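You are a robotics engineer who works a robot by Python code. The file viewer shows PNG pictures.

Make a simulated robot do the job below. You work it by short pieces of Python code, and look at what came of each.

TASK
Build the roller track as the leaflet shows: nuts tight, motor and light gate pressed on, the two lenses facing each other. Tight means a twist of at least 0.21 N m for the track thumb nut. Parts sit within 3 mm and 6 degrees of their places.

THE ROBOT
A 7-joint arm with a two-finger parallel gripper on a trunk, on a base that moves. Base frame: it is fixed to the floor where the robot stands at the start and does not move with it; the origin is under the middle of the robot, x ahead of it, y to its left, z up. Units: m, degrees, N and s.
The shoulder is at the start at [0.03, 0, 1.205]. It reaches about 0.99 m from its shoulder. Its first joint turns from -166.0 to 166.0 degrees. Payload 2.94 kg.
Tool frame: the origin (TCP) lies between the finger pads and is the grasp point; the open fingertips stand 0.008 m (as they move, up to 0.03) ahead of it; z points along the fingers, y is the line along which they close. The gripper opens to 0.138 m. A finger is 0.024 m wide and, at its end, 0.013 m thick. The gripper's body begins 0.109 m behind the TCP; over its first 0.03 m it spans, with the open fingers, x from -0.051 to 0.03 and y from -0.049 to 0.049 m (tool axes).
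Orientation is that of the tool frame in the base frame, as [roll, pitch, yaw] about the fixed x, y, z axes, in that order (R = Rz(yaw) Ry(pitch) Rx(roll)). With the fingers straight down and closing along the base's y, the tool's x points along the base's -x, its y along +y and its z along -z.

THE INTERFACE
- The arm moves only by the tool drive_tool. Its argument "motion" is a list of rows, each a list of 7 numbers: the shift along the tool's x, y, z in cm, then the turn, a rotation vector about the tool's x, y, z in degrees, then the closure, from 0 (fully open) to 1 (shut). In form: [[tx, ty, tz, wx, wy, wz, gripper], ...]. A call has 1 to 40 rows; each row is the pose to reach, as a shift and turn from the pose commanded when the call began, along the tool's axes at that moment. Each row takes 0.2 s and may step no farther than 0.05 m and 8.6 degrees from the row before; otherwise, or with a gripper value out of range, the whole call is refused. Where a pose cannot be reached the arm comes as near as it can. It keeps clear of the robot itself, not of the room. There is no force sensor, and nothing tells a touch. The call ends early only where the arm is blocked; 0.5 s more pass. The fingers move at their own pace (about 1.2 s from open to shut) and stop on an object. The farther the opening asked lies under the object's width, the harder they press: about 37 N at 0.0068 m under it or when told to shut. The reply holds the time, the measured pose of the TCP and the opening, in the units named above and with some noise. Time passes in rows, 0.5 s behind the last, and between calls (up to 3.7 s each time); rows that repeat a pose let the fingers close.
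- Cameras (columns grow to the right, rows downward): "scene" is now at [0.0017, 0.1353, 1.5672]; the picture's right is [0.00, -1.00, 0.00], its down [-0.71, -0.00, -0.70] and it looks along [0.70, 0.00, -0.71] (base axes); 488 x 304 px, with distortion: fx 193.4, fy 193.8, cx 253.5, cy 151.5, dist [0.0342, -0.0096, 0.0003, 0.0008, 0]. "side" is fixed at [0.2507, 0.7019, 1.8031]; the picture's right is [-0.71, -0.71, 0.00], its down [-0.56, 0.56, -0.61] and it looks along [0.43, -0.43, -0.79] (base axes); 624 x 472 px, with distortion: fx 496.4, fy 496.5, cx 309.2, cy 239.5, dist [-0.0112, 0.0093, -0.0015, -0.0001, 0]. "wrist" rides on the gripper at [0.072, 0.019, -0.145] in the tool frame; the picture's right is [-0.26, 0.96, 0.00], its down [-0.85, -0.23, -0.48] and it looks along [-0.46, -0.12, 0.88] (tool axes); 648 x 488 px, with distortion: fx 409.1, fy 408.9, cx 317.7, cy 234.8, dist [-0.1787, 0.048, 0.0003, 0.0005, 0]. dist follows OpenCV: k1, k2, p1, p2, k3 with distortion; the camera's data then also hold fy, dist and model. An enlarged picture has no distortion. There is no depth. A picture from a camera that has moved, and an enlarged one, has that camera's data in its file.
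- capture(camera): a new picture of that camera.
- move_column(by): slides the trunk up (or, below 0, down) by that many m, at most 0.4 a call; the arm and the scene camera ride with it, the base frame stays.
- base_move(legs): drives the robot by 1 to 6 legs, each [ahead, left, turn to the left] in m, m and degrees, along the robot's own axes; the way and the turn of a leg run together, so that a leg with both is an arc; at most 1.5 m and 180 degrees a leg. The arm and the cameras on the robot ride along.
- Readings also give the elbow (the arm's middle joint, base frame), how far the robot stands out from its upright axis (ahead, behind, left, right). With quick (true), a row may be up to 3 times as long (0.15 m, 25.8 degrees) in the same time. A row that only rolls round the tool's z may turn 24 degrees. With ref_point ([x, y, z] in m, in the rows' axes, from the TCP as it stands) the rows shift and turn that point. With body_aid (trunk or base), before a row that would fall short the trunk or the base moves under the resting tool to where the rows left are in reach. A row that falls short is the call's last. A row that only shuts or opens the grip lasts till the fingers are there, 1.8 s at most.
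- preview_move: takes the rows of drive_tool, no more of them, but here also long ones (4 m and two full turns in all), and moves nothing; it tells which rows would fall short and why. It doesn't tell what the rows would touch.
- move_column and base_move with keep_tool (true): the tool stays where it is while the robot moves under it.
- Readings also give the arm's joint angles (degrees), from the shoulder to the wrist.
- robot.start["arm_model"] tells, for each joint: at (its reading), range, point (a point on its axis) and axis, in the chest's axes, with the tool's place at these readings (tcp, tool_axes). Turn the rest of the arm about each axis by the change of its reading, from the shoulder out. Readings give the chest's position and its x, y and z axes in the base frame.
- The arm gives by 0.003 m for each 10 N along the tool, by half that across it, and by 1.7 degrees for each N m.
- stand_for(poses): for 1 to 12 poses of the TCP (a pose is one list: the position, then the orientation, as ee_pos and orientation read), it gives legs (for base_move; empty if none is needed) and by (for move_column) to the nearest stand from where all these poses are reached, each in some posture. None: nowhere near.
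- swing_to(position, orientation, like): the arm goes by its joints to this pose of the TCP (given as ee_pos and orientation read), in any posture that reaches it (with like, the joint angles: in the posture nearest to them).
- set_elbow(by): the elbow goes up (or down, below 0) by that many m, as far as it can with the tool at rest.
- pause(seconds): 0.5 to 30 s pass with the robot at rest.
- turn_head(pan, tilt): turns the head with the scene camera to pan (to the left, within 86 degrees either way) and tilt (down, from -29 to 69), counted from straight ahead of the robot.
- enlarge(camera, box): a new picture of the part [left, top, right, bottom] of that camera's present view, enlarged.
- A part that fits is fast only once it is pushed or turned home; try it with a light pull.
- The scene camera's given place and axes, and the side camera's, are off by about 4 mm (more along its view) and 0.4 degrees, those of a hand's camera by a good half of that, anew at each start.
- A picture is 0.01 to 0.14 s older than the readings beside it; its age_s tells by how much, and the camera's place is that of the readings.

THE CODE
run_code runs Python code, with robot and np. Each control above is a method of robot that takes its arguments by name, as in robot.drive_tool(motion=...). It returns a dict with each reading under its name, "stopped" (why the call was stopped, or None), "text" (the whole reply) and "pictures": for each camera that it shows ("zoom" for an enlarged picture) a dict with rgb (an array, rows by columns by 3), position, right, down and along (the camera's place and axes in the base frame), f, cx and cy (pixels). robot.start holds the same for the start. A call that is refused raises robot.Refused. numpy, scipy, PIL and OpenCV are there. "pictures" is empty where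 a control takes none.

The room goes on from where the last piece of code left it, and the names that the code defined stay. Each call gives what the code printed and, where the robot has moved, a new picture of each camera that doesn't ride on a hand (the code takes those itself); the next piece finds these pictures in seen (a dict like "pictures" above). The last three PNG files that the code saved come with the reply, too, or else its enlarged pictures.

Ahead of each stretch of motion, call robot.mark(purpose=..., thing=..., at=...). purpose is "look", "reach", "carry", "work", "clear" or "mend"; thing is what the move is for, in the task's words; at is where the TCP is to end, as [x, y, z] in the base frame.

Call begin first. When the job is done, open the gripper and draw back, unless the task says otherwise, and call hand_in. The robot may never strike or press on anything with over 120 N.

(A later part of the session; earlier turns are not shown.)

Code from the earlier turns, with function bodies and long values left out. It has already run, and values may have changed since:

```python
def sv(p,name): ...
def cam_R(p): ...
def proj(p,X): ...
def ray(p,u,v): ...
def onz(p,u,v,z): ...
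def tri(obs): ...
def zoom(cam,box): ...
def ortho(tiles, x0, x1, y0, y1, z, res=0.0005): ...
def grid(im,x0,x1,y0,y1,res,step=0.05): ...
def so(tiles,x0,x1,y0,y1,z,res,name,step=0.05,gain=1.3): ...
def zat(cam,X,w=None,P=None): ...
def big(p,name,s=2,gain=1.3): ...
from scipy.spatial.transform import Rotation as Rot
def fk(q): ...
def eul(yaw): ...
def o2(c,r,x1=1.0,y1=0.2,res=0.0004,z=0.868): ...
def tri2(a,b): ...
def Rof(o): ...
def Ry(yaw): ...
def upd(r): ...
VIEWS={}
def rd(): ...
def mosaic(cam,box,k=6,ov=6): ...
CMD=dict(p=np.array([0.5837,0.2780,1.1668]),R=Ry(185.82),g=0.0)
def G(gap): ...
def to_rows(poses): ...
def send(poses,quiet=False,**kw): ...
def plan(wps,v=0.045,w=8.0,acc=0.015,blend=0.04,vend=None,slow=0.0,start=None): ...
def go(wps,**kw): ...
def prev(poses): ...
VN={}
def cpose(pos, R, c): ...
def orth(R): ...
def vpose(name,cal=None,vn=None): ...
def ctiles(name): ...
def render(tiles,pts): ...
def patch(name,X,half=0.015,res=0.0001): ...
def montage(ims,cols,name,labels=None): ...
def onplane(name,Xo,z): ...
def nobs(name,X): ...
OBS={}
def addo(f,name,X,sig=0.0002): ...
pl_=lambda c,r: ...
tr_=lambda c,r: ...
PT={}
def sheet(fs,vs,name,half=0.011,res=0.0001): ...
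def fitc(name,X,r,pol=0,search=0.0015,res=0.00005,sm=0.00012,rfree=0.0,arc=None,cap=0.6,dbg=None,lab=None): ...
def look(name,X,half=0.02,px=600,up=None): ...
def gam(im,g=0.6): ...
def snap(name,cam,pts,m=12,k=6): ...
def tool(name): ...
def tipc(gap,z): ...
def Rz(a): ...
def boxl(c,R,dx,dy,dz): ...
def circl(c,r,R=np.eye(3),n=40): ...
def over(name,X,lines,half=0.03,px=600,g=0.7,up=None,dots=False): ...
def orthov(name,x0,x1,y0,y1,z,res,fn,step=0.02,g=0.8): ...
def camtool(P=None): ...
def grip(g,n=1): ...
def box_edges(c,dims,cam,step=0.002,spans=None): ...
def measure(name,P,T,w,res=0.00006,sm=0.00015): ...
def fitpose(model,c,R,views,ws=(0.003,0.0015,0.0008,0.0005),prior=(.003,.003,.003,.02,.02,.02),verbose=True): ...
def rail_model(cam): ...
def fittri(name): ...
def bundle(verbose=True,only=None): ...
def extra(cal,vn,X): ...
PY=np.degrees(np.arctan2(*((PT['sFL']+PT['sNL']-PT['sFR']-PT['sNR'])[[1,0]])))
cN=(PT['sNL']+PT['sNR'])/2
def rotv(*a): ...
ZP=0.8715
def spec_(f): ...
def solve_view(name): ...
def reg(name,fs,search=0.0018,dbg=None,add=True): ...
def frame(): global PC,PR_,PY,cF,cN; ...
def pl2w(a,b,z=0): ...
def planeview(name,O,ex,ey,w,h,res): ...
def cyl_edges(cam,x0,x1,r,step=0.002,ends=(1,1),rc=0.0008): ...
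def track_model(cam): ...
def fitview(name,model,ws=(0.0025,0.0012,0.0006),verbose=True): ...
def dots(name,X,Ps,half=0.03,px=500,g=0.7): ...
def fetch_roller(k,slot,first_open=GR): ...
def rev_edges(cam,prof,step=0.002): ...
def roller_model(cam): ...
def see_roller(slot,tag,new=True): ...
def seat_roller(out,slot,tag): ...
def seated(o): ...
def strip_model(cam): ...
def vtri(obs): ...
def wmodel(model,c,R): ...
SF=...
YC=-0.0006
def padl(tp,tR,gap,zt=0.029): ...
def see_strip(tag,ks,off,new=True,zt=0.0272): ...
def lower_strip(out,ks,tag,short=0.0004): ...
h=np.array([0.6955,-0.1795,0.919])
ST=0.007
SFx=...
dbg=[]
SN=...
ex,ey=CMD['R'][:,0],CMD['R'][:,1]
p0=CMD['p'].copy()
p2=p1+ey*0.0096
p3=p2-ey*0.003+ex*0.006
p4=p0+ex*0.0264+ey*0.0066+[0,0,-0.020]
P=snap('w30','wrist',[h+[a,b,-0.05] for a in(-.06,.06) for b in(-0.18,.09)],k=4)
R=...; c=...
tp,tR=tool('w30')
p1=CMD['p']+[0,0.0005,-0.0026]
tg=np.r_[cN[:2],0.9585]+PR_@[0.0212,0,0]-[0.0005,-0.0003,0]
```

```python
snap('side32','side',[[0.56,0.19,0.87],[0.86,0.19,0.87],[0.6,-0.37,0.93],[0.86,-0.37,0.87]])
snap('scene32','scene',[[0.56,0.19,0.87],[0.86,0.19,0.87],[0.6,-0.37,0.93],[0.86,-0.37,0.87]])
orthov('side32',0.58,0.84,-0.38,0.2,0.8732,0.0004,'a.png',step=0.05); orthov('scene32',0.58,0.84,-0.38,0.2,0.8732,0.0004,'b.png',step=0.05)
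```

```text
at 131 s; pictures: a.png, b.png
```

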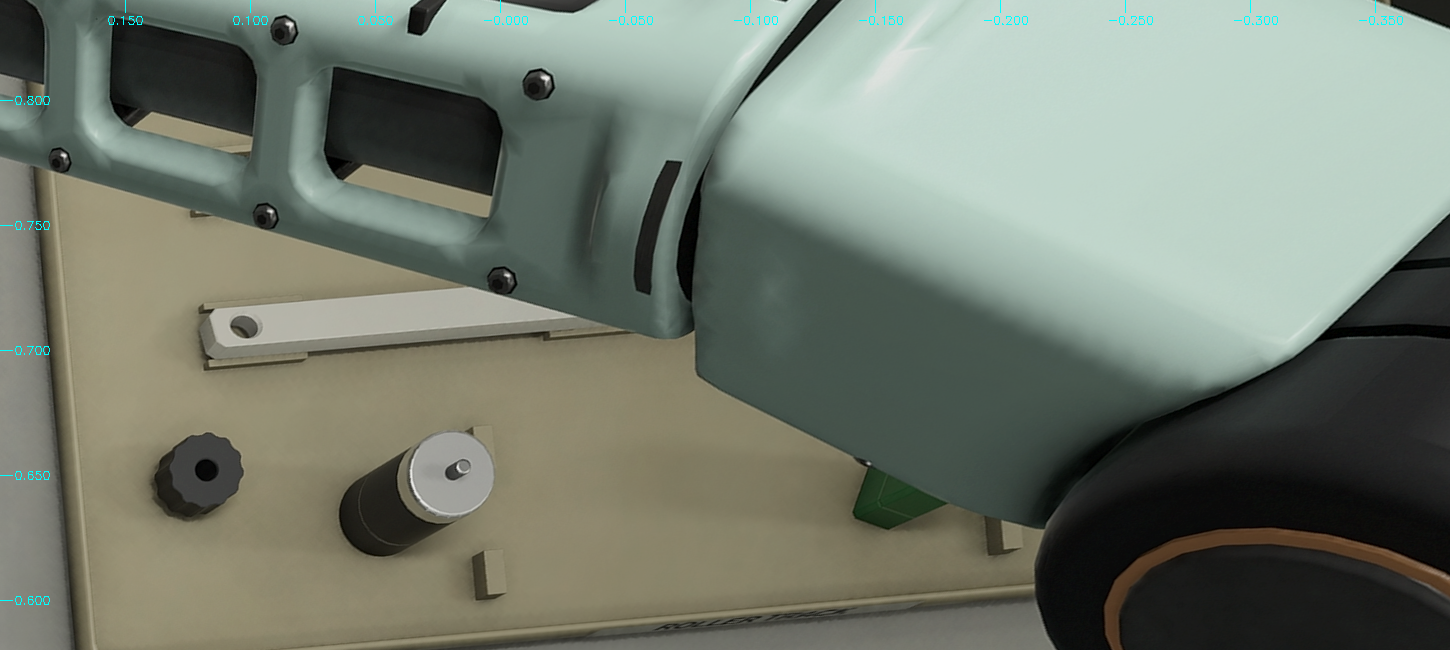

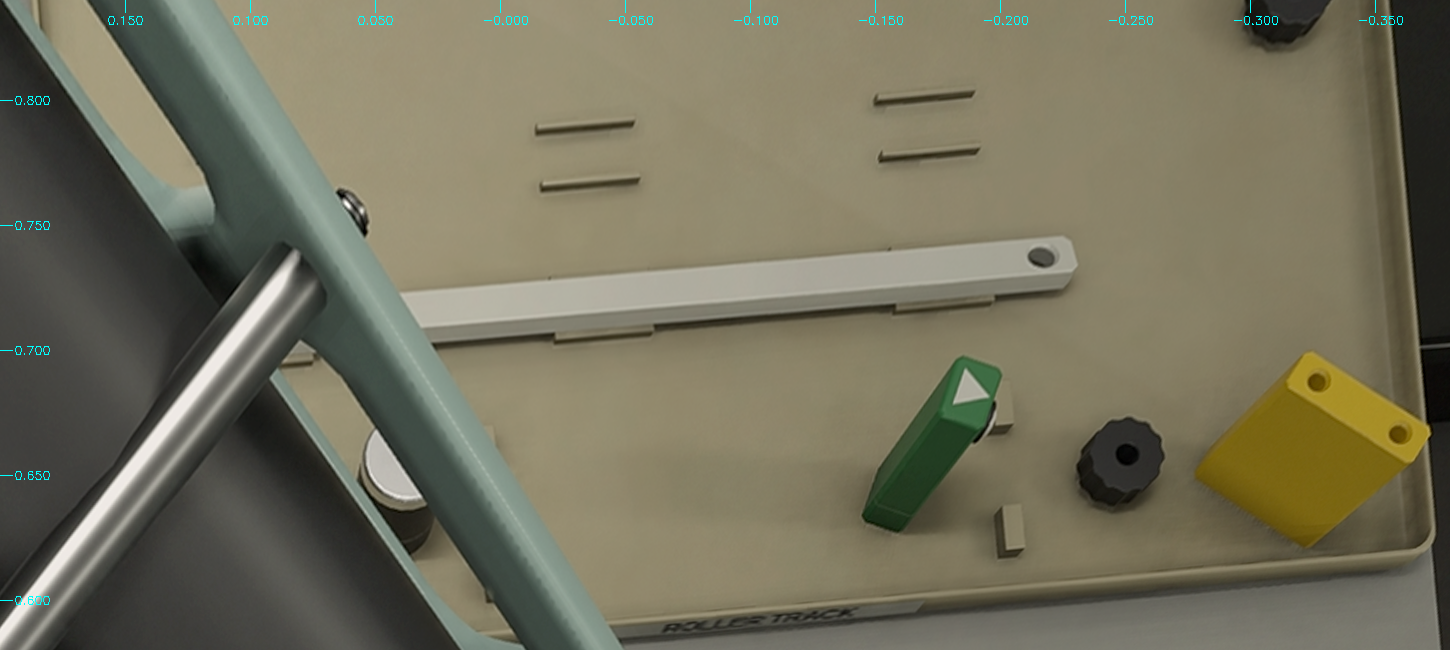

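```python
c,R=fitpose(strip_model,[0.7232,-0.057,0.870],Rz(95.0)@rotv(5,0,0),['side32','scene32'],ws=(0.004,0.003,0.0015,0.0008,0.0005),prior=(.003,.003,.002,.15,.003,.02)); print(c,Rot.from_matrix(R).as_euler('xyz',degrees=True))
SN=(c,R); yw=Rot.from_matrix(R).as_euler('xyz',degrees=True)[2]
h=np.r_[(c+Rz(yw)@[-0.0215,-0.0003,0])[:2],0.912]
robot.mark(purpose='mend',thing='strip',at=h.tolist())
go([dict(p=CMD['p']+[0.005,-0.03,0.02],b=0.02),dict(p=h+[0,0,0.06],R=Ry(yw),g=G(0.028),b=0.035),dict(p=h)])
def see_tray_strip(tag,c,R):
    w='w'+tag; sd='side'+tag
    P=snap(w,'wrist',[CMD['p']+[a,b,-0.04] for a in(-.11,.06) for b in(-0.19,.08)],k=4); big(P,'b.png',2,1)
    snap(sd,'side',[c+R@[s*0.18,0,z] for s in(-1,1) for z in(0,0.04)])
    return w,sd
w,sd=see_tray_strip('33',c,R)
dbg=[]; reg(w,['n2'],dbg=dbg,search=0.003)
c,R=fitpose(strip_model,c,R,[sd,w,'scene32'],ws=(0.003,0.0015,0.0008,0.0005),prior=(.003,.003,.002,.15,.003,.02)); print(c,Rot.from_matrix(R).as_euler('xyz',degrees=True)); SN=(c,R)
tp,tR=tool(w); print(tp,'in tool',tR.T@(c-tp))
montage([dots(v,c+R@[a,0,0],[wmodel(strip_model,c,R)(vpose(v)[0])[0]],0.025,450) for v,a in[(w,0.02),(w,-0.155),(sd,.155),(sd,0.0),(sd,-.155)]]+dbg,3,'a.png')
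```

```text
fit shift mm [1.35 2.23 2.61] deg [ 7.9   0.07 -0.27] [('side32', 228, 0.09), ('scene32', 363, 0.1)]
[ 0.7211 -0.0558  0.8728] [12.903   0.1134 94.7422]
t 135.1 pos [ 0.7232 -0.0776  0.9134] err mm [ 0.  -0.4  1.4] deg [ 0.22 -0.18 -0.24] gap 0.0276 q [  5.7  40.5 -15.7 107.9  18.7  34.1  57.8] stopped None
w33 n2 [-0.15  1.47]
w33 vn [ 0.4   0.56 -0.21] [-0.036  0.02  -0.015] res [0.1 0.2]
fit shift mm [-0.93 -1.24 -1.24] deg [-0.35 -0.01  0.11] [('side33', 383, 0.07), ('w33', 272, 0.1), ('scene32', 374, 0.1)]
[ 0.7221 -0.0567  0.8713] [12.5581  0.0793 94.845 ]
[ 0.7237 -0.0773  0.9138] in tool [ 0.0205 -0.      0.0426]
at 135 s; pictures: scene, side, b.png, a.png
```

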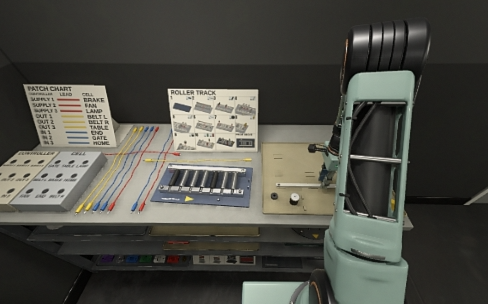

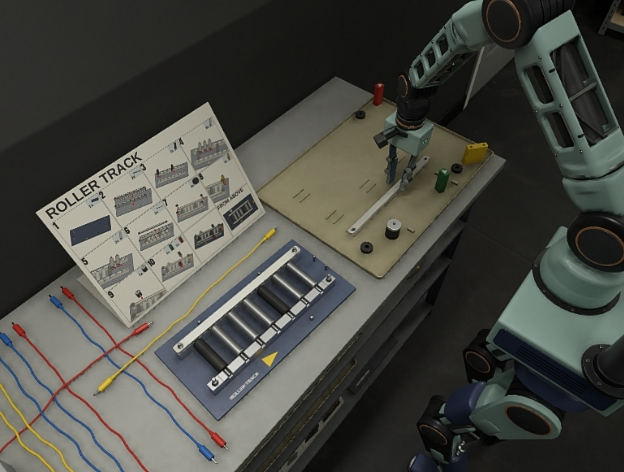

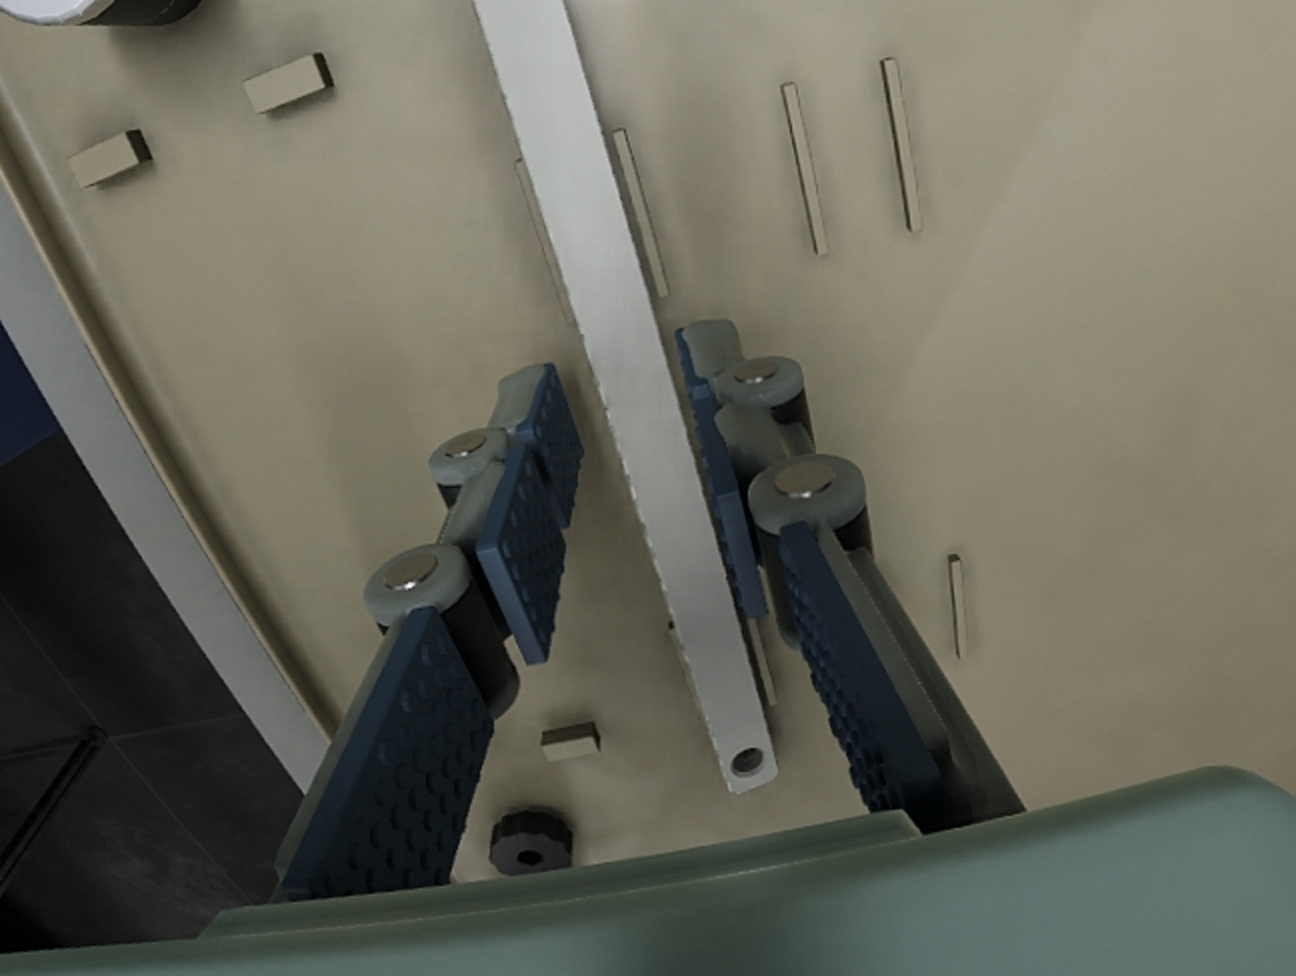

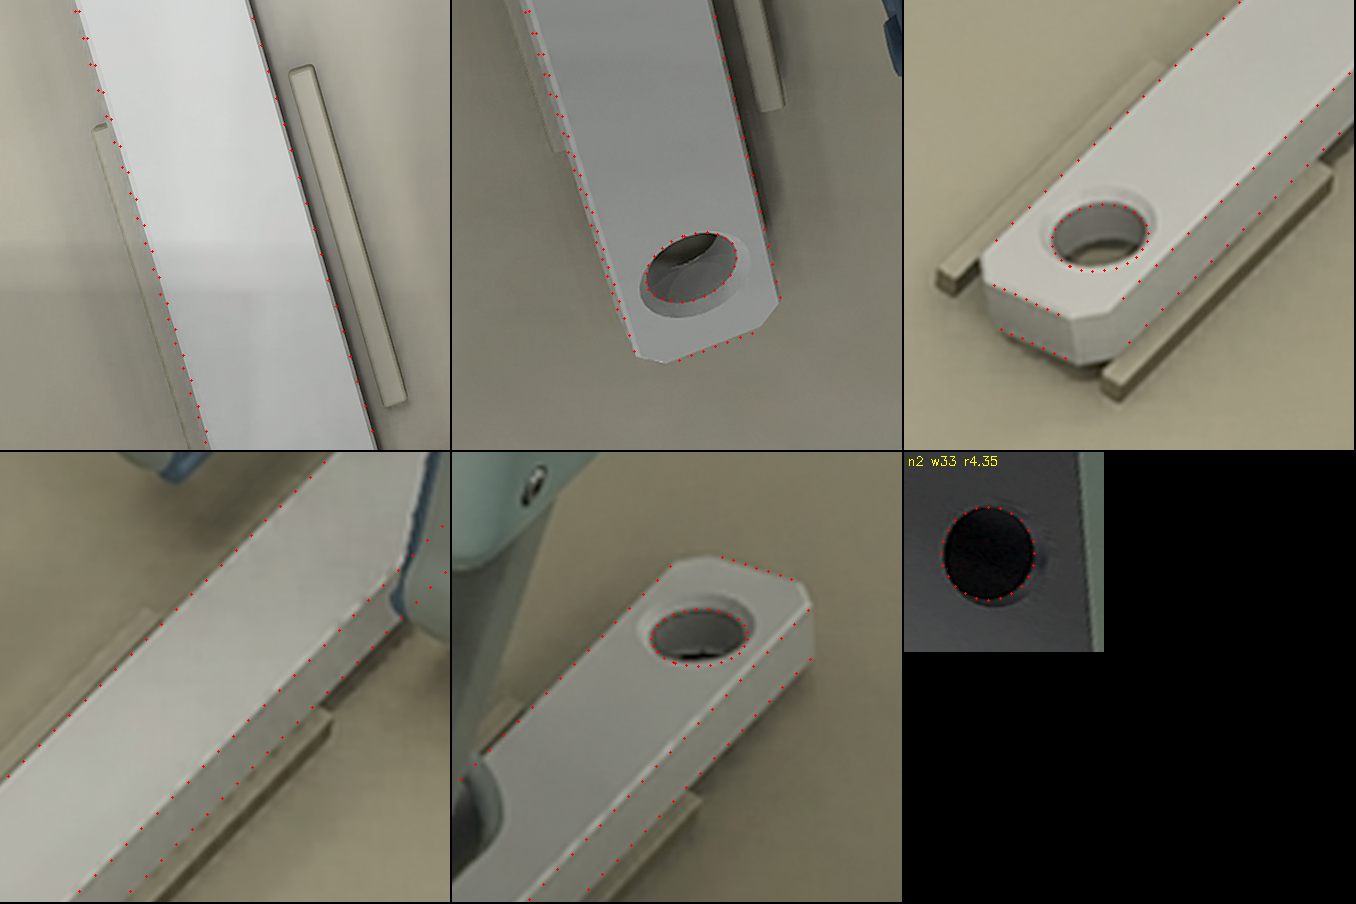

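```python
ex,ey=CMD['R'][:,0],CMD['R'][:,1]; p0=CMD['p'].copy()
p1=p0+[0,0,-0.0178]-ex*0.0008+ey*0.002; p2=p1+ey*0.0055; p3=p1
robot.mark(purpose='mend',thing='strip',at=p3.tolist())
go([dict(p=p1,b=0.001),dict(p=p2,b=0.0),dict(p=p2+[0,0,1e-5],b=0),dict(p=p3)],v=0.004,acc=0.003)
w,sd=see_tray_strip('34',*SN)
dbg=[]; reg(w,['n2'],dbg=dbg,search=0.003)
c,R=fitpose(strip_model,[0.7235,-0.0567,0.8697],Rz(94.95),[sd,w],ws=(0.003,0.0015,0.0008,0.0005),prior=(.003,.003,.002,.15,.003,.02)); print(c,Rot.from_matrix(R).as_euler('xyz',degrees=True)); SN=(c,R)
tp,tR=tool(w); print(tp,'in tool',tR.T@(c-tp))
montage([dots(v,c+R@[a,0,0],[wmodel(strip_model,c,R)(vpose(v)[0])[0]],0.025,450) for v,a in[(w,-0.01),(w,-0.155),(sd,.155),(sd,-0.02),(sd,-.155)]]+dbg,3,'a.png')
```

```text
t 136.9 pos [ 0.7248 -0.0788  0.8947] err mm [-0.4 -0.9  0.5] deg [ 0.22 -0.18 -0.24] gap 0.0276 q [  6.7  43.1 -14.8 107.1  19.5  32.3  57. ] stopped None
w34 n2 [0.62 2.07]
w34 vn [ 0.01  0.77 -0.4 ] [-0.05  -0.002 -0.006] res [0.  0.2]
fit shift mm [-0.41  0.26 -0.93] deg [-0.48  0.25 -0.03] [('side34', 391, 0.09), ('w34', 269, 0.16)]
[ 0.7233 -0.0571  0.8688] [-0.4794  0.2542 94.9232]
[ 0.7264 -0.0792  0.8956] in tool [ 0.0222 -0.0014  0.0269]
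at 137 s; pictures: scene, side, b.png, a.png
```

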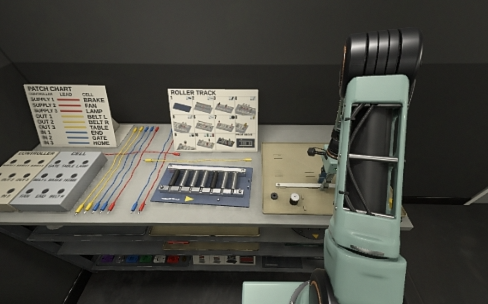

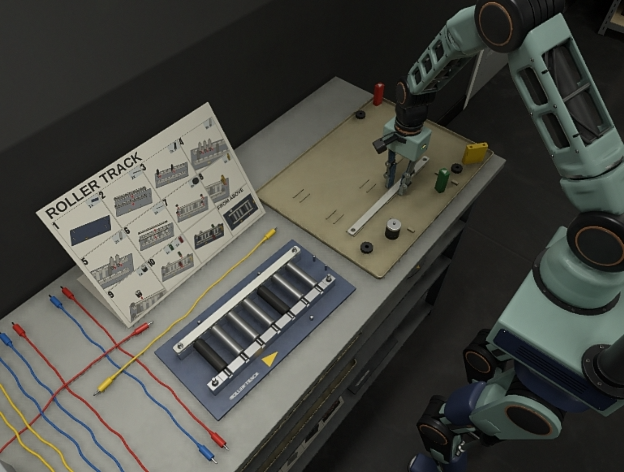

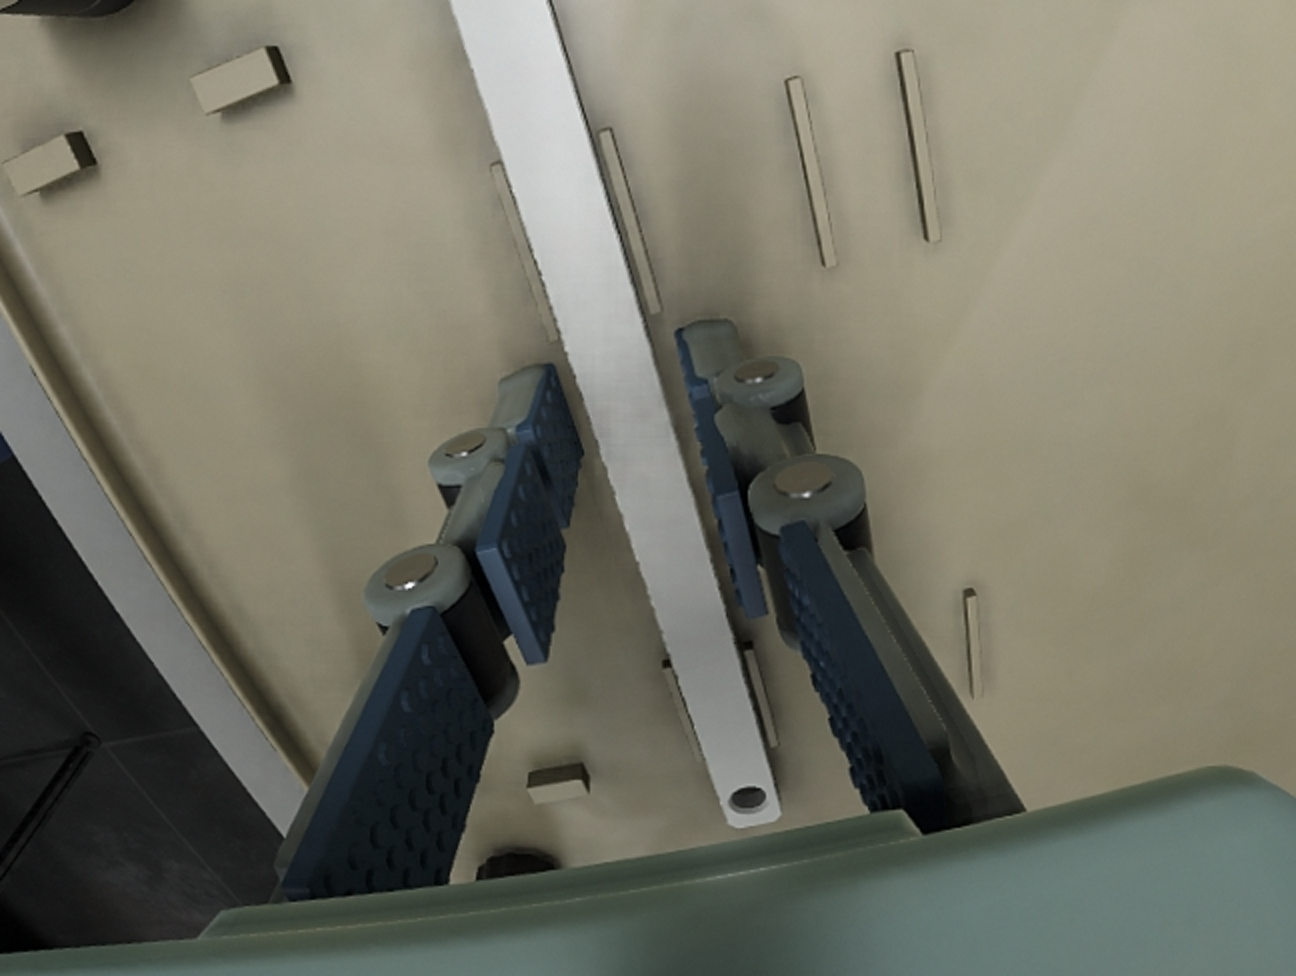

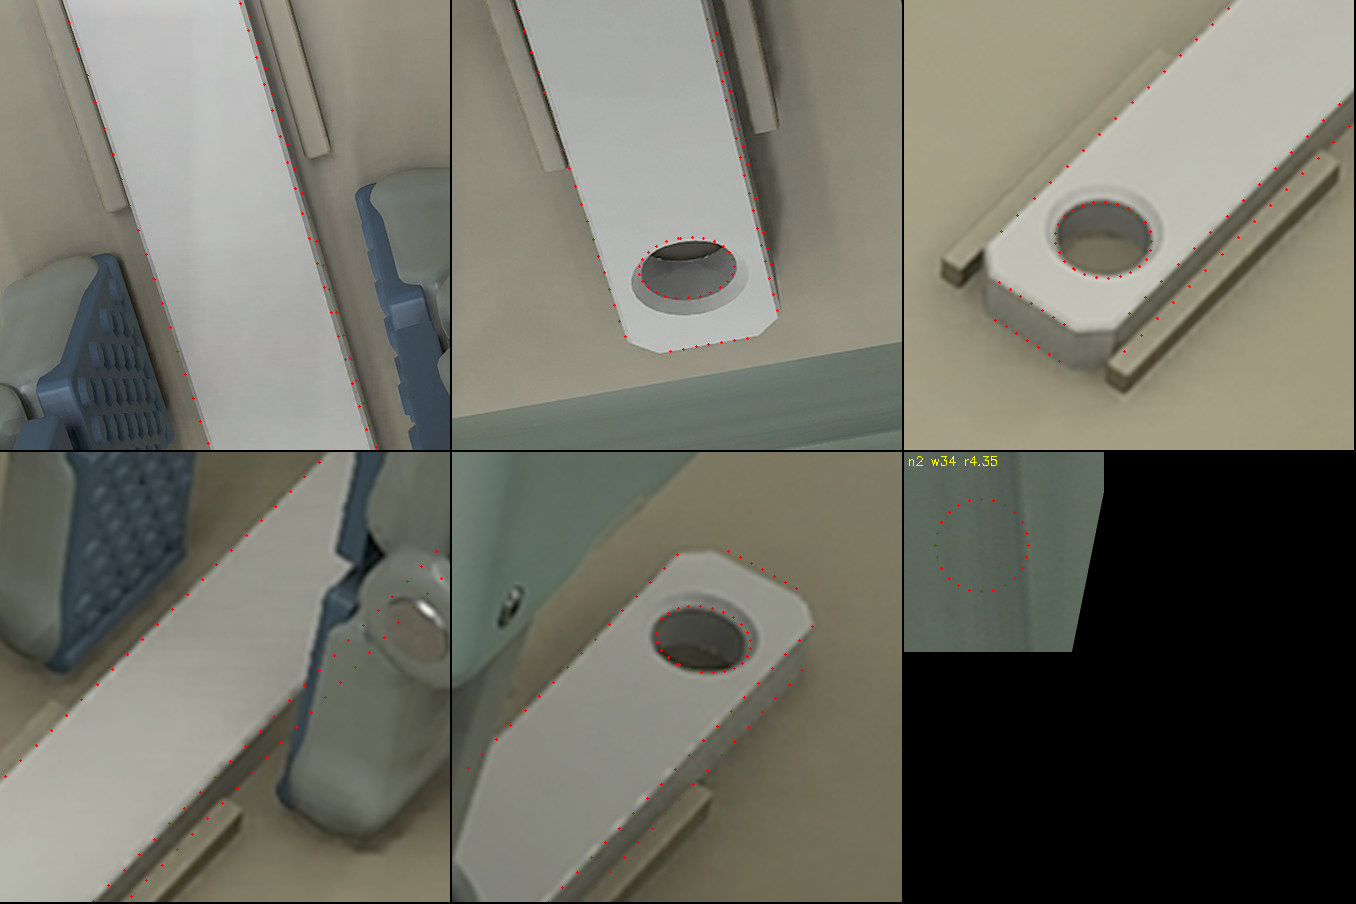

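```python
del OBS['n2','w34']; VN.pop('w34')
c,R=fitpose(strip_model,[0.7233,-0.057,0.8695],Rz(94.95),['side34'],ws=(0.0015,0.0008,0.0005),prior=(.003,.003,.0002,.001,.0002,.02)); print(c)
fitview('w34',wmodel(strip_model,c,R)); tp,tR=tool('w34'); print(tp,'in tool',tR.T@(c-tp),Rot.from_matrix((tR@np.diag([1,-1,-1])).T@R).as_rotvec(degrees=True))
ln=padl(tp,tR,0.0276,0.0285)
montage([over(v,tp+tR@[0,0,0.029],ln,0.028,600,dots=True) for v in('side34','w34')],2,'a.png')
```

```text
fit shift mm [0.88 0.42 0.15] deg [-0.04  0.    0.09] [('side34', 395, 0.1)]
[ 0.7228 -0.0562  0.8697]
w34 n 269 vn [-0.77  0.24 -0.74] [ 0.007  0.039 -0.114] med 0.18
[ 0.7259 -0.0783  0.8955] in tool [ 0.0223 -0.0013  0.026 ] [0.0354 0.2409 0.3685]
at 137 s; pictures: a.png
```

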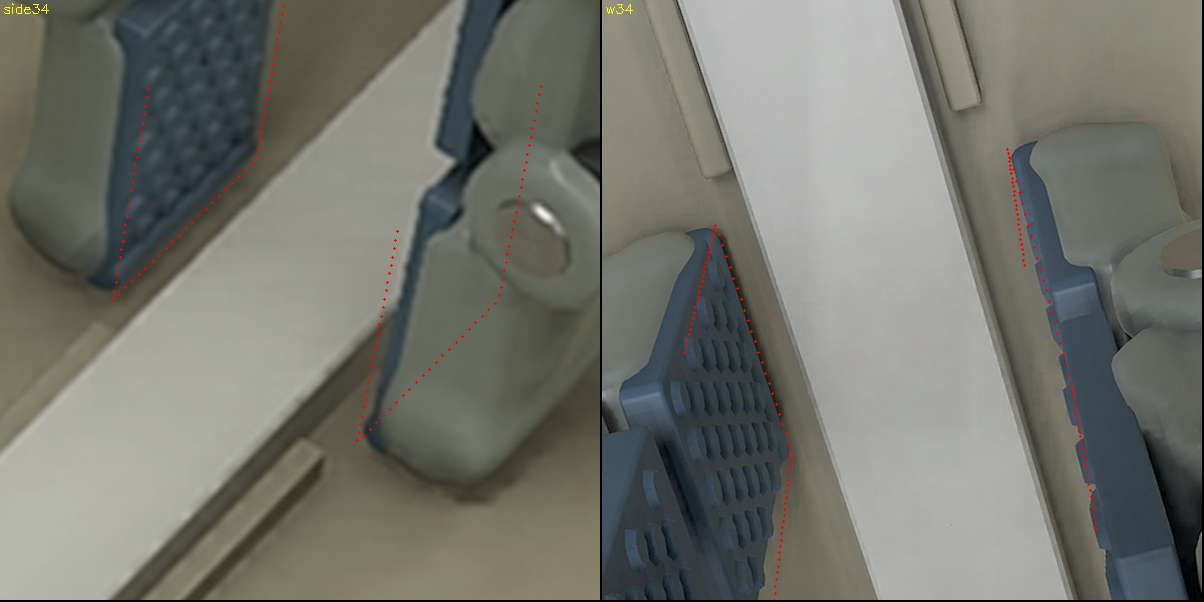

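```python
p1=CMD['p']+[-0.0006,0.0004,-0.0004]; R1=Rz(0.25)@CMD['R']
robot.mark(purpose='mend',thing='strip',at=p1.tolist())
send([(p1,R1,CMD['g']),(p1,R1,1.0)])
tg=np.r_[cN[:2],0.9575]+PR_@[-0.022,0,0]-[0.0,-0.0005,0]
robot.mark(purpose='carry',thing='strip',at=tg.tolist())
go([dict(p=p1+[0,0,0.03])],v=0.012,acc=0.004)
P=snap('w35','wrist',[CMD['p']+[a,b,-0.027] for a in(-.03,.03) for b in(-0.17,.08)],k=3); tp,tR=tool('w35')
c,R=fitpose(strip_model,tp+tR@[0.022,YC,0.026],tR@np.diag([1,-1,-1]),['w35'],ws=(0.003,0.0015,0.0008,0.0005),prior=(.002,.001,.001,.005,.03,.01)); print(tR.T@(c-tp))
big(P,'a.png',2,1)
```

```text
t 137.8 pos [ 0.7234 -0.0782  0.8955] err mm [-1.2 -0.7  1.7] deg [ 0.21 -0.08  0.11] gap 0.0182 q [  6.6  42.9 -14.7 107.4  19.4  32.1  56.7] stopped None
t 139.3 pos [ 0.7246 -0.0791  0.9251] err mm [-0.  -1.6  1.3] deg [ 0.21 -0.08  0.11] gap 0.0182 q [  5.5  39.4 -16.2 107.5  18.2  35.5  57.7] stopped None
fit shift mm [-5.8   0.25 -1.94] deg [ 0.92 -0.37 -0.32] [('w35', 254, 0.11)]
[ 0.0162 -0.0009  0.0279]
at 139 s; pictures: scene, side, a.png
```

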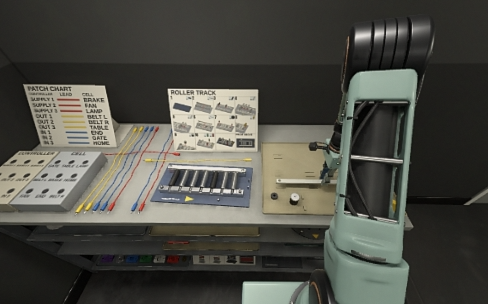

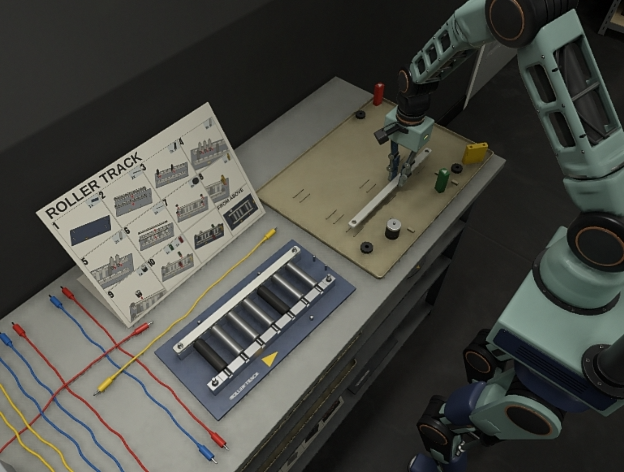

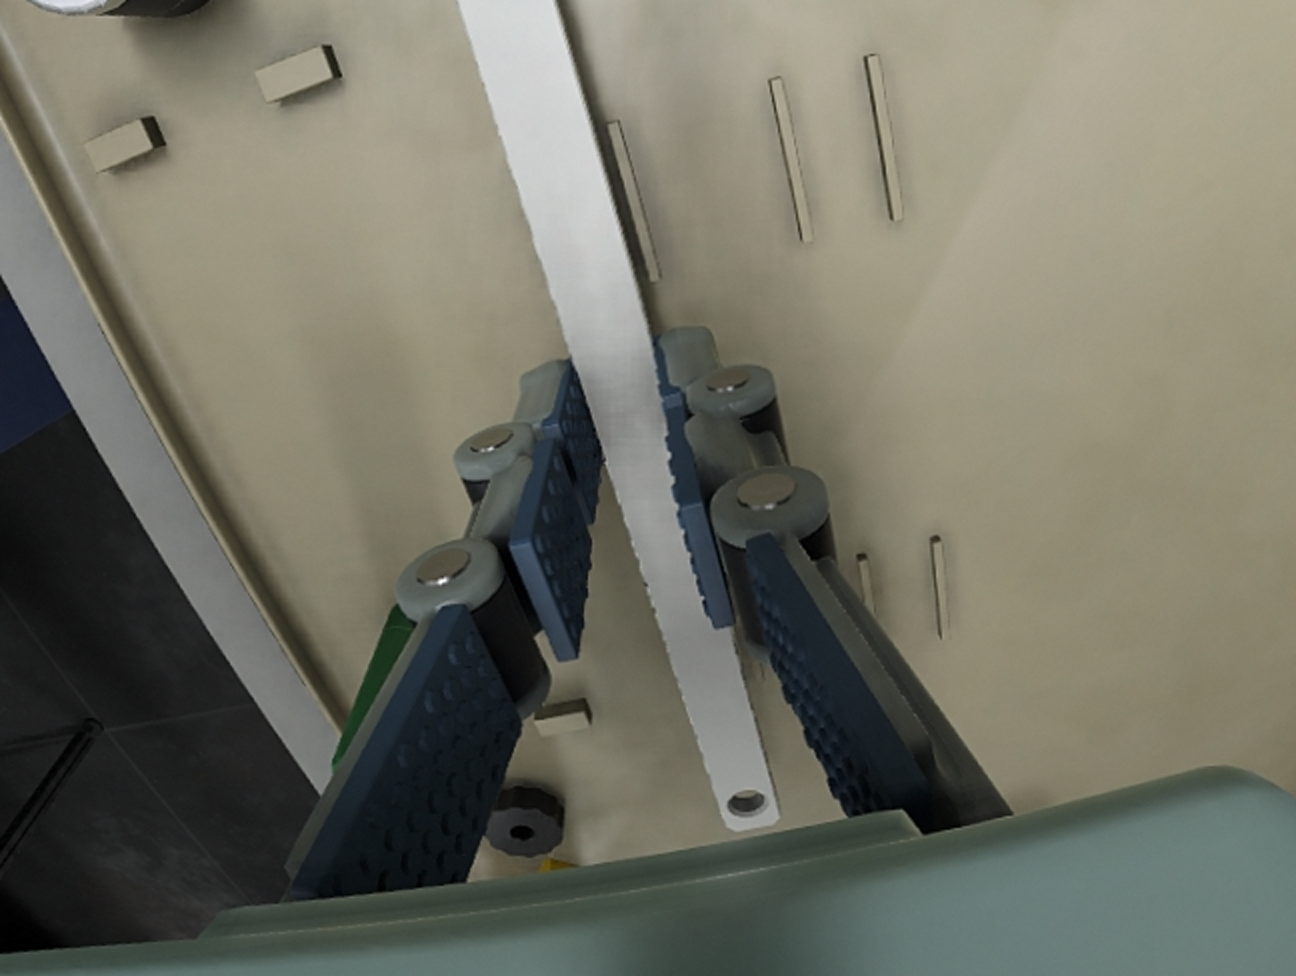

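```python
snap('side35','side',[tp+tR@[a,0,z] for a in(-.17,.2) for z in(0,0.04)])
c,R=fitpose(strip_model,tp+tR@[0.022,YC,0.026],tR@np.diag([1,-1,-1]),['w35','side35'],ws=(0.003,0.0015,0.0008,0.0005),prior=(.002,.001,.002,.005,.03,.01)); a=Rot.from_matrix(R).as_euler('xyz',degrees=True); print(tR.T@(c-tp),a)
assert abs(a[1])<1.0 and (tR.T@(c-tp))[2]<0.0278
go([dict(p=p1+[0,0,0.085],b=0.03),dict(p=tg+[0,0,0.02],R=Ry(PY-0.1),b=0.03),dict(p=tg)],v=0.03,acc=0.005)
out=see_strip('36',('sNL','sNR'),-0.022,zt=0.026)
```

```text
fit shift mm [ 0.2  -0.28  0.86] deg [-0.4   0.27 -0.19] [('w35', 251, 0.1), ('side35', 390, 0.07)]
[ 0.0222 -0.0003  0.0251] [-0.461   0.0767 94.9719]
t 144.3 pos [0.6347 0.3972 0.9579] err mm [-1.2 -1.2  0.4] deg [ 0.21 -0.29  0.12] gap 0.0182 q [-51.   41.5 -16.4  95.4  15.5  45.  121.6] stopped None
w36 n 284 vn [ 0.47 -0.53  1.28] [ 0.001  0.017 -0.087] med 0.12
fit shift mm [ 0.61 -0.12  0.55] deg [ 0.1   0.37 -0.16] [('w36', 249, 0.17), ('side36', 400, 0.12)]
in tool [ 0.0226 -0.0005  0.0255] ang [-0.1525  0.0754 -0.1435] tool-cmd [ 0.915  -1.9208  0.9737]
sNL [ 0.9339 -0.659  11.5162]
sNR [ 0.1107 -0.7272 11.948 ]
at 144 s; pictures: scene, side, b.png, a.png
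```

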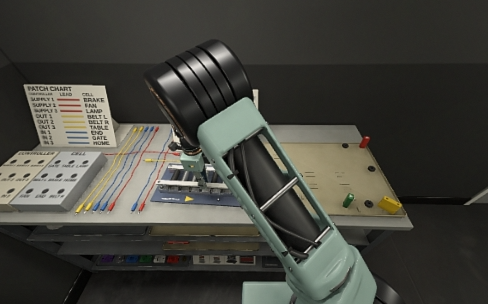

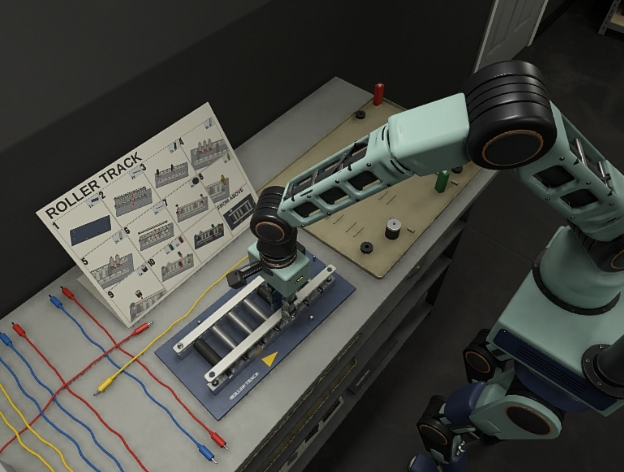

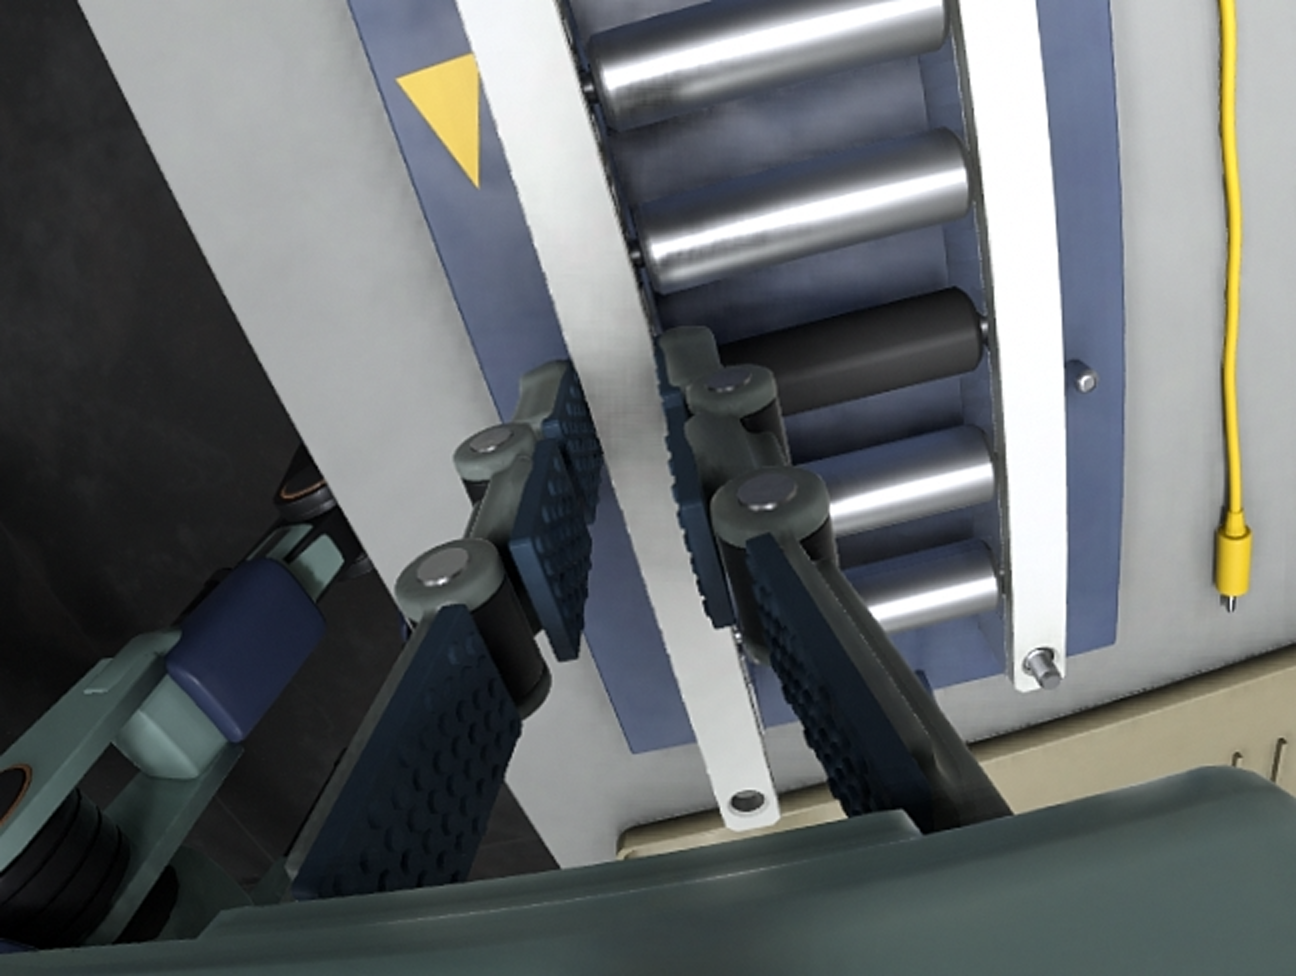

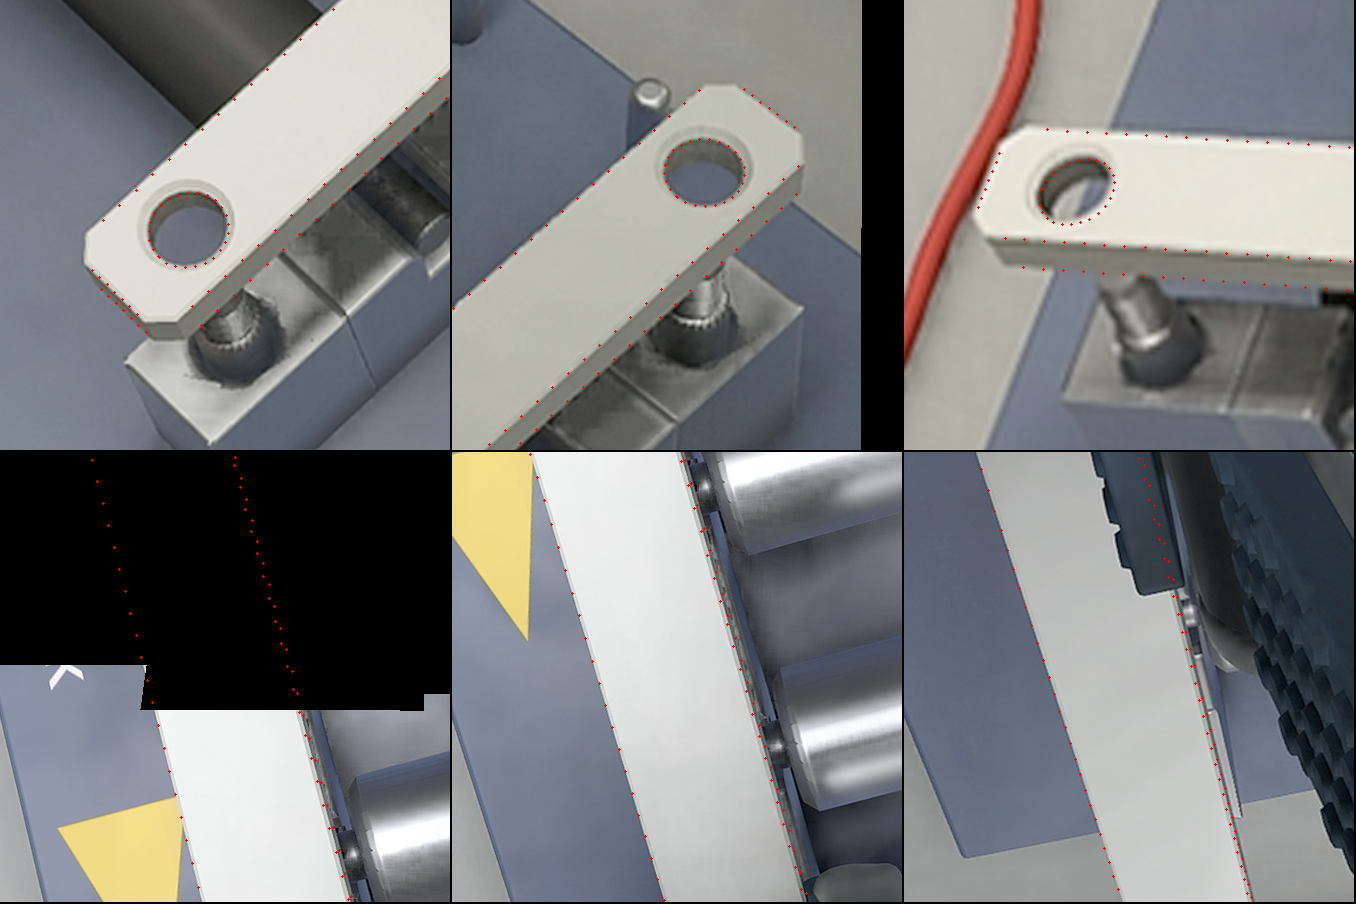

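```python
lower_strip(out,('sNL','sNR'),'37',short=0.0008)
```

```text
t 146.1 pos [0.6346 0.3986 0.9306] err mm [-0.9 -0.5  2. ] deg [ 0.13 -0.3  -0.02] gap 0.0182 q [-50.5  44.4 -15.5  95.6  16.4  41.9 120.9] stopped None
at 146 s; pictures: scene, side, a.png
```

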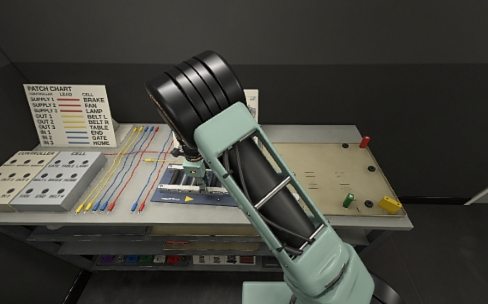

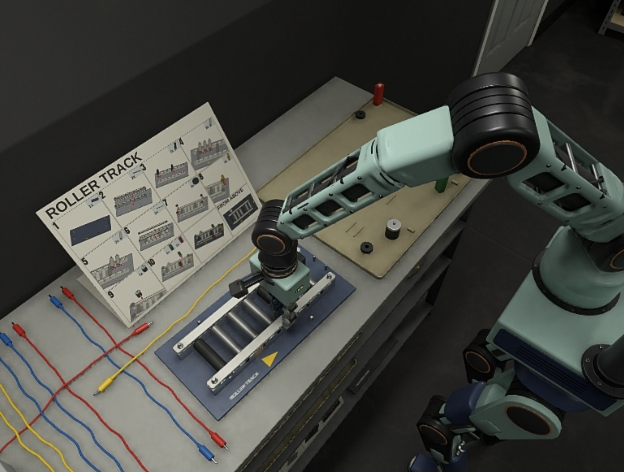

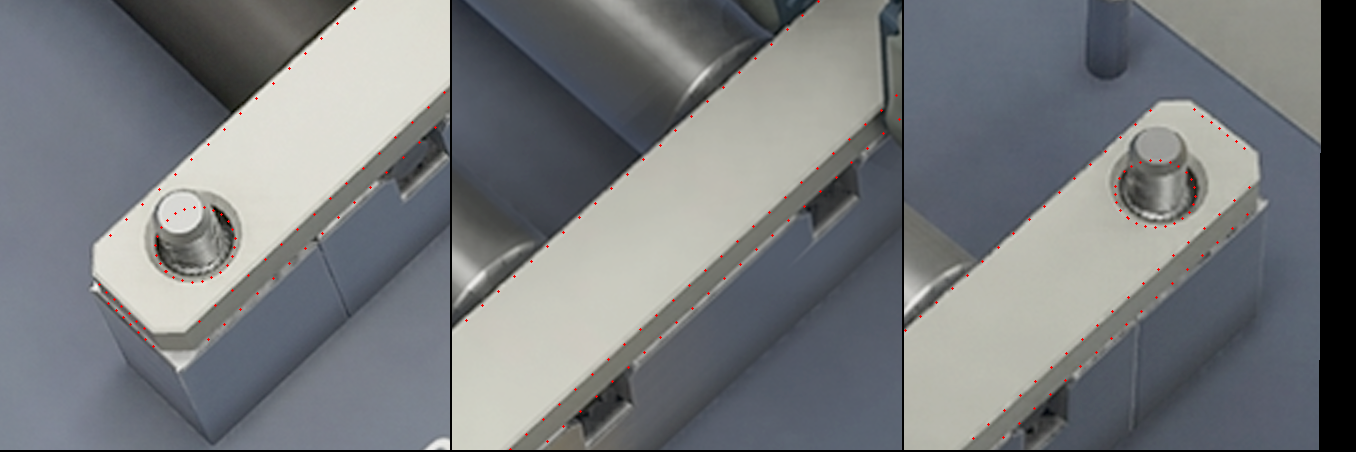

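```python
def to_rows(poses):
    rows=[]; pw=np.zeros(3)
    for p,R,g in poses:
        t=CMD['R'].T@(p-CMD['p'])*100; w=Rot.from_matrix(CMD['R'].T@R).as_rotvec(degrees=True); n=np.linalg.norm(w)
        if n>1e-6:
            w=min((w*(1+360*k/n) for k in(-2,-1,0,1)),key=lambda a:np.linalg.norm(a-pw))
        pw=w; rows.append([float(a) for a in (*t,*w,g)])
    return rows
def yawof(R): return np.degrees(np.arctan2(R[1,0],R[0,0]))
def turnwps(wps,y0,y1,start=None):
    """spread a yaw change from y0 to y1 (unwrapped) over the middle leg"""
    a,b=wps[0],wps[1]; n=int(np.ceil(abs(y1-y0)/120)); mid=[]
    for i in range(1,n): mid.append(dict(p=np.array(a['p'])+(np.array(b['p'])-a['p'])*i/n,R=Ry(y0+(y1-y0)*i/n),b=0,**({'g':b['g']} if 'g' in b else {})))
    return [a]+mid+[dict(b,R=Ry(y1))]+wps[2:]
def go2(wps,**kw):
    try: return send(plan(wps,w=15,**kw))
    except robot.Refused as e:
        print('refused:',e); return send(plan(wps,w=8.2,**kw))
ZN=0.8962; GN=G(0.042)
gn=np.r_[PT['n1'][:2],ZN]-[0.0004,-0.0004,0]
robot.mark(purpose='clear',thing='strip',at=[*map(float,CMD['p'][:2]),0.97]); grip(G(0.030))
robot.mark(purpose='reach',thing='track thumb nut',at=gn.tolist())
go2(turnwps([dict(p=np.r_[CMD['p'][:2],0.985],b=0.03),dict(p=gn+[0,0,0.075],g=GN,b=0.03),dict(p=gn)],91.8,275),vend=0.010,slow=0.015)
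P=snap('w38','wrist',[gn+[a,b,-0.02] for a in(-.04,.04) for b in(-.04,.04)],k=4); big(P,'b.png',2,1)
snap('side38','side',[PT[k]+[0,0,z] for k in('sNL','sNR','sFL','sFR') for z in(-0.04,0.01)])
cc=np.r_[cN[:2],ZP+0.0315]; dbg=[]
reg('w38',['n1'],dbg=dbg,search=0.003); tp,tR=tool('w38'); print('nut in tool',tR.T@(PT['n1']-tp))
montage([dots('side38',cc+PR_@[a,0,0],[wmodel(strip_model,cc,PR_)(vpose('side38')[0])[0]],0.022,500) for a in(0.155,-0.155)]+dbg,3,'a.png')
```

```text
t 146.7 pos [0.6346 0.3986 0.9304] err mm [-0.9 -0.5  1.8] deg [ 0.13 -0.3  -0.02] gap 0.0299 q [-50.5  44.5 -15.5  95.5  16.4  41.9 120.9] stopped None
refused: row 4 steps farther than a row can; nothing moved
t 153.1 pos [0.648  0.12   0.8967] err mm [-1.4 -1.7  0.5] deg [ 0.22 -0.18 -0.1 ] gap 0.042 q [  8.2  36.7  18.8 122.7 -27.6  24.3 -56.6] stopped None
w38 n1 [ 0.94 -0.33]
w38 vn [0.84 0.12 0.02] [-0.004  0.027  0.002] res [0.3 0. ]
nut in tool [-0.0006 -0.0016  0.0181]
at 153 s; pictures: scene, side, b.png, a.png
```

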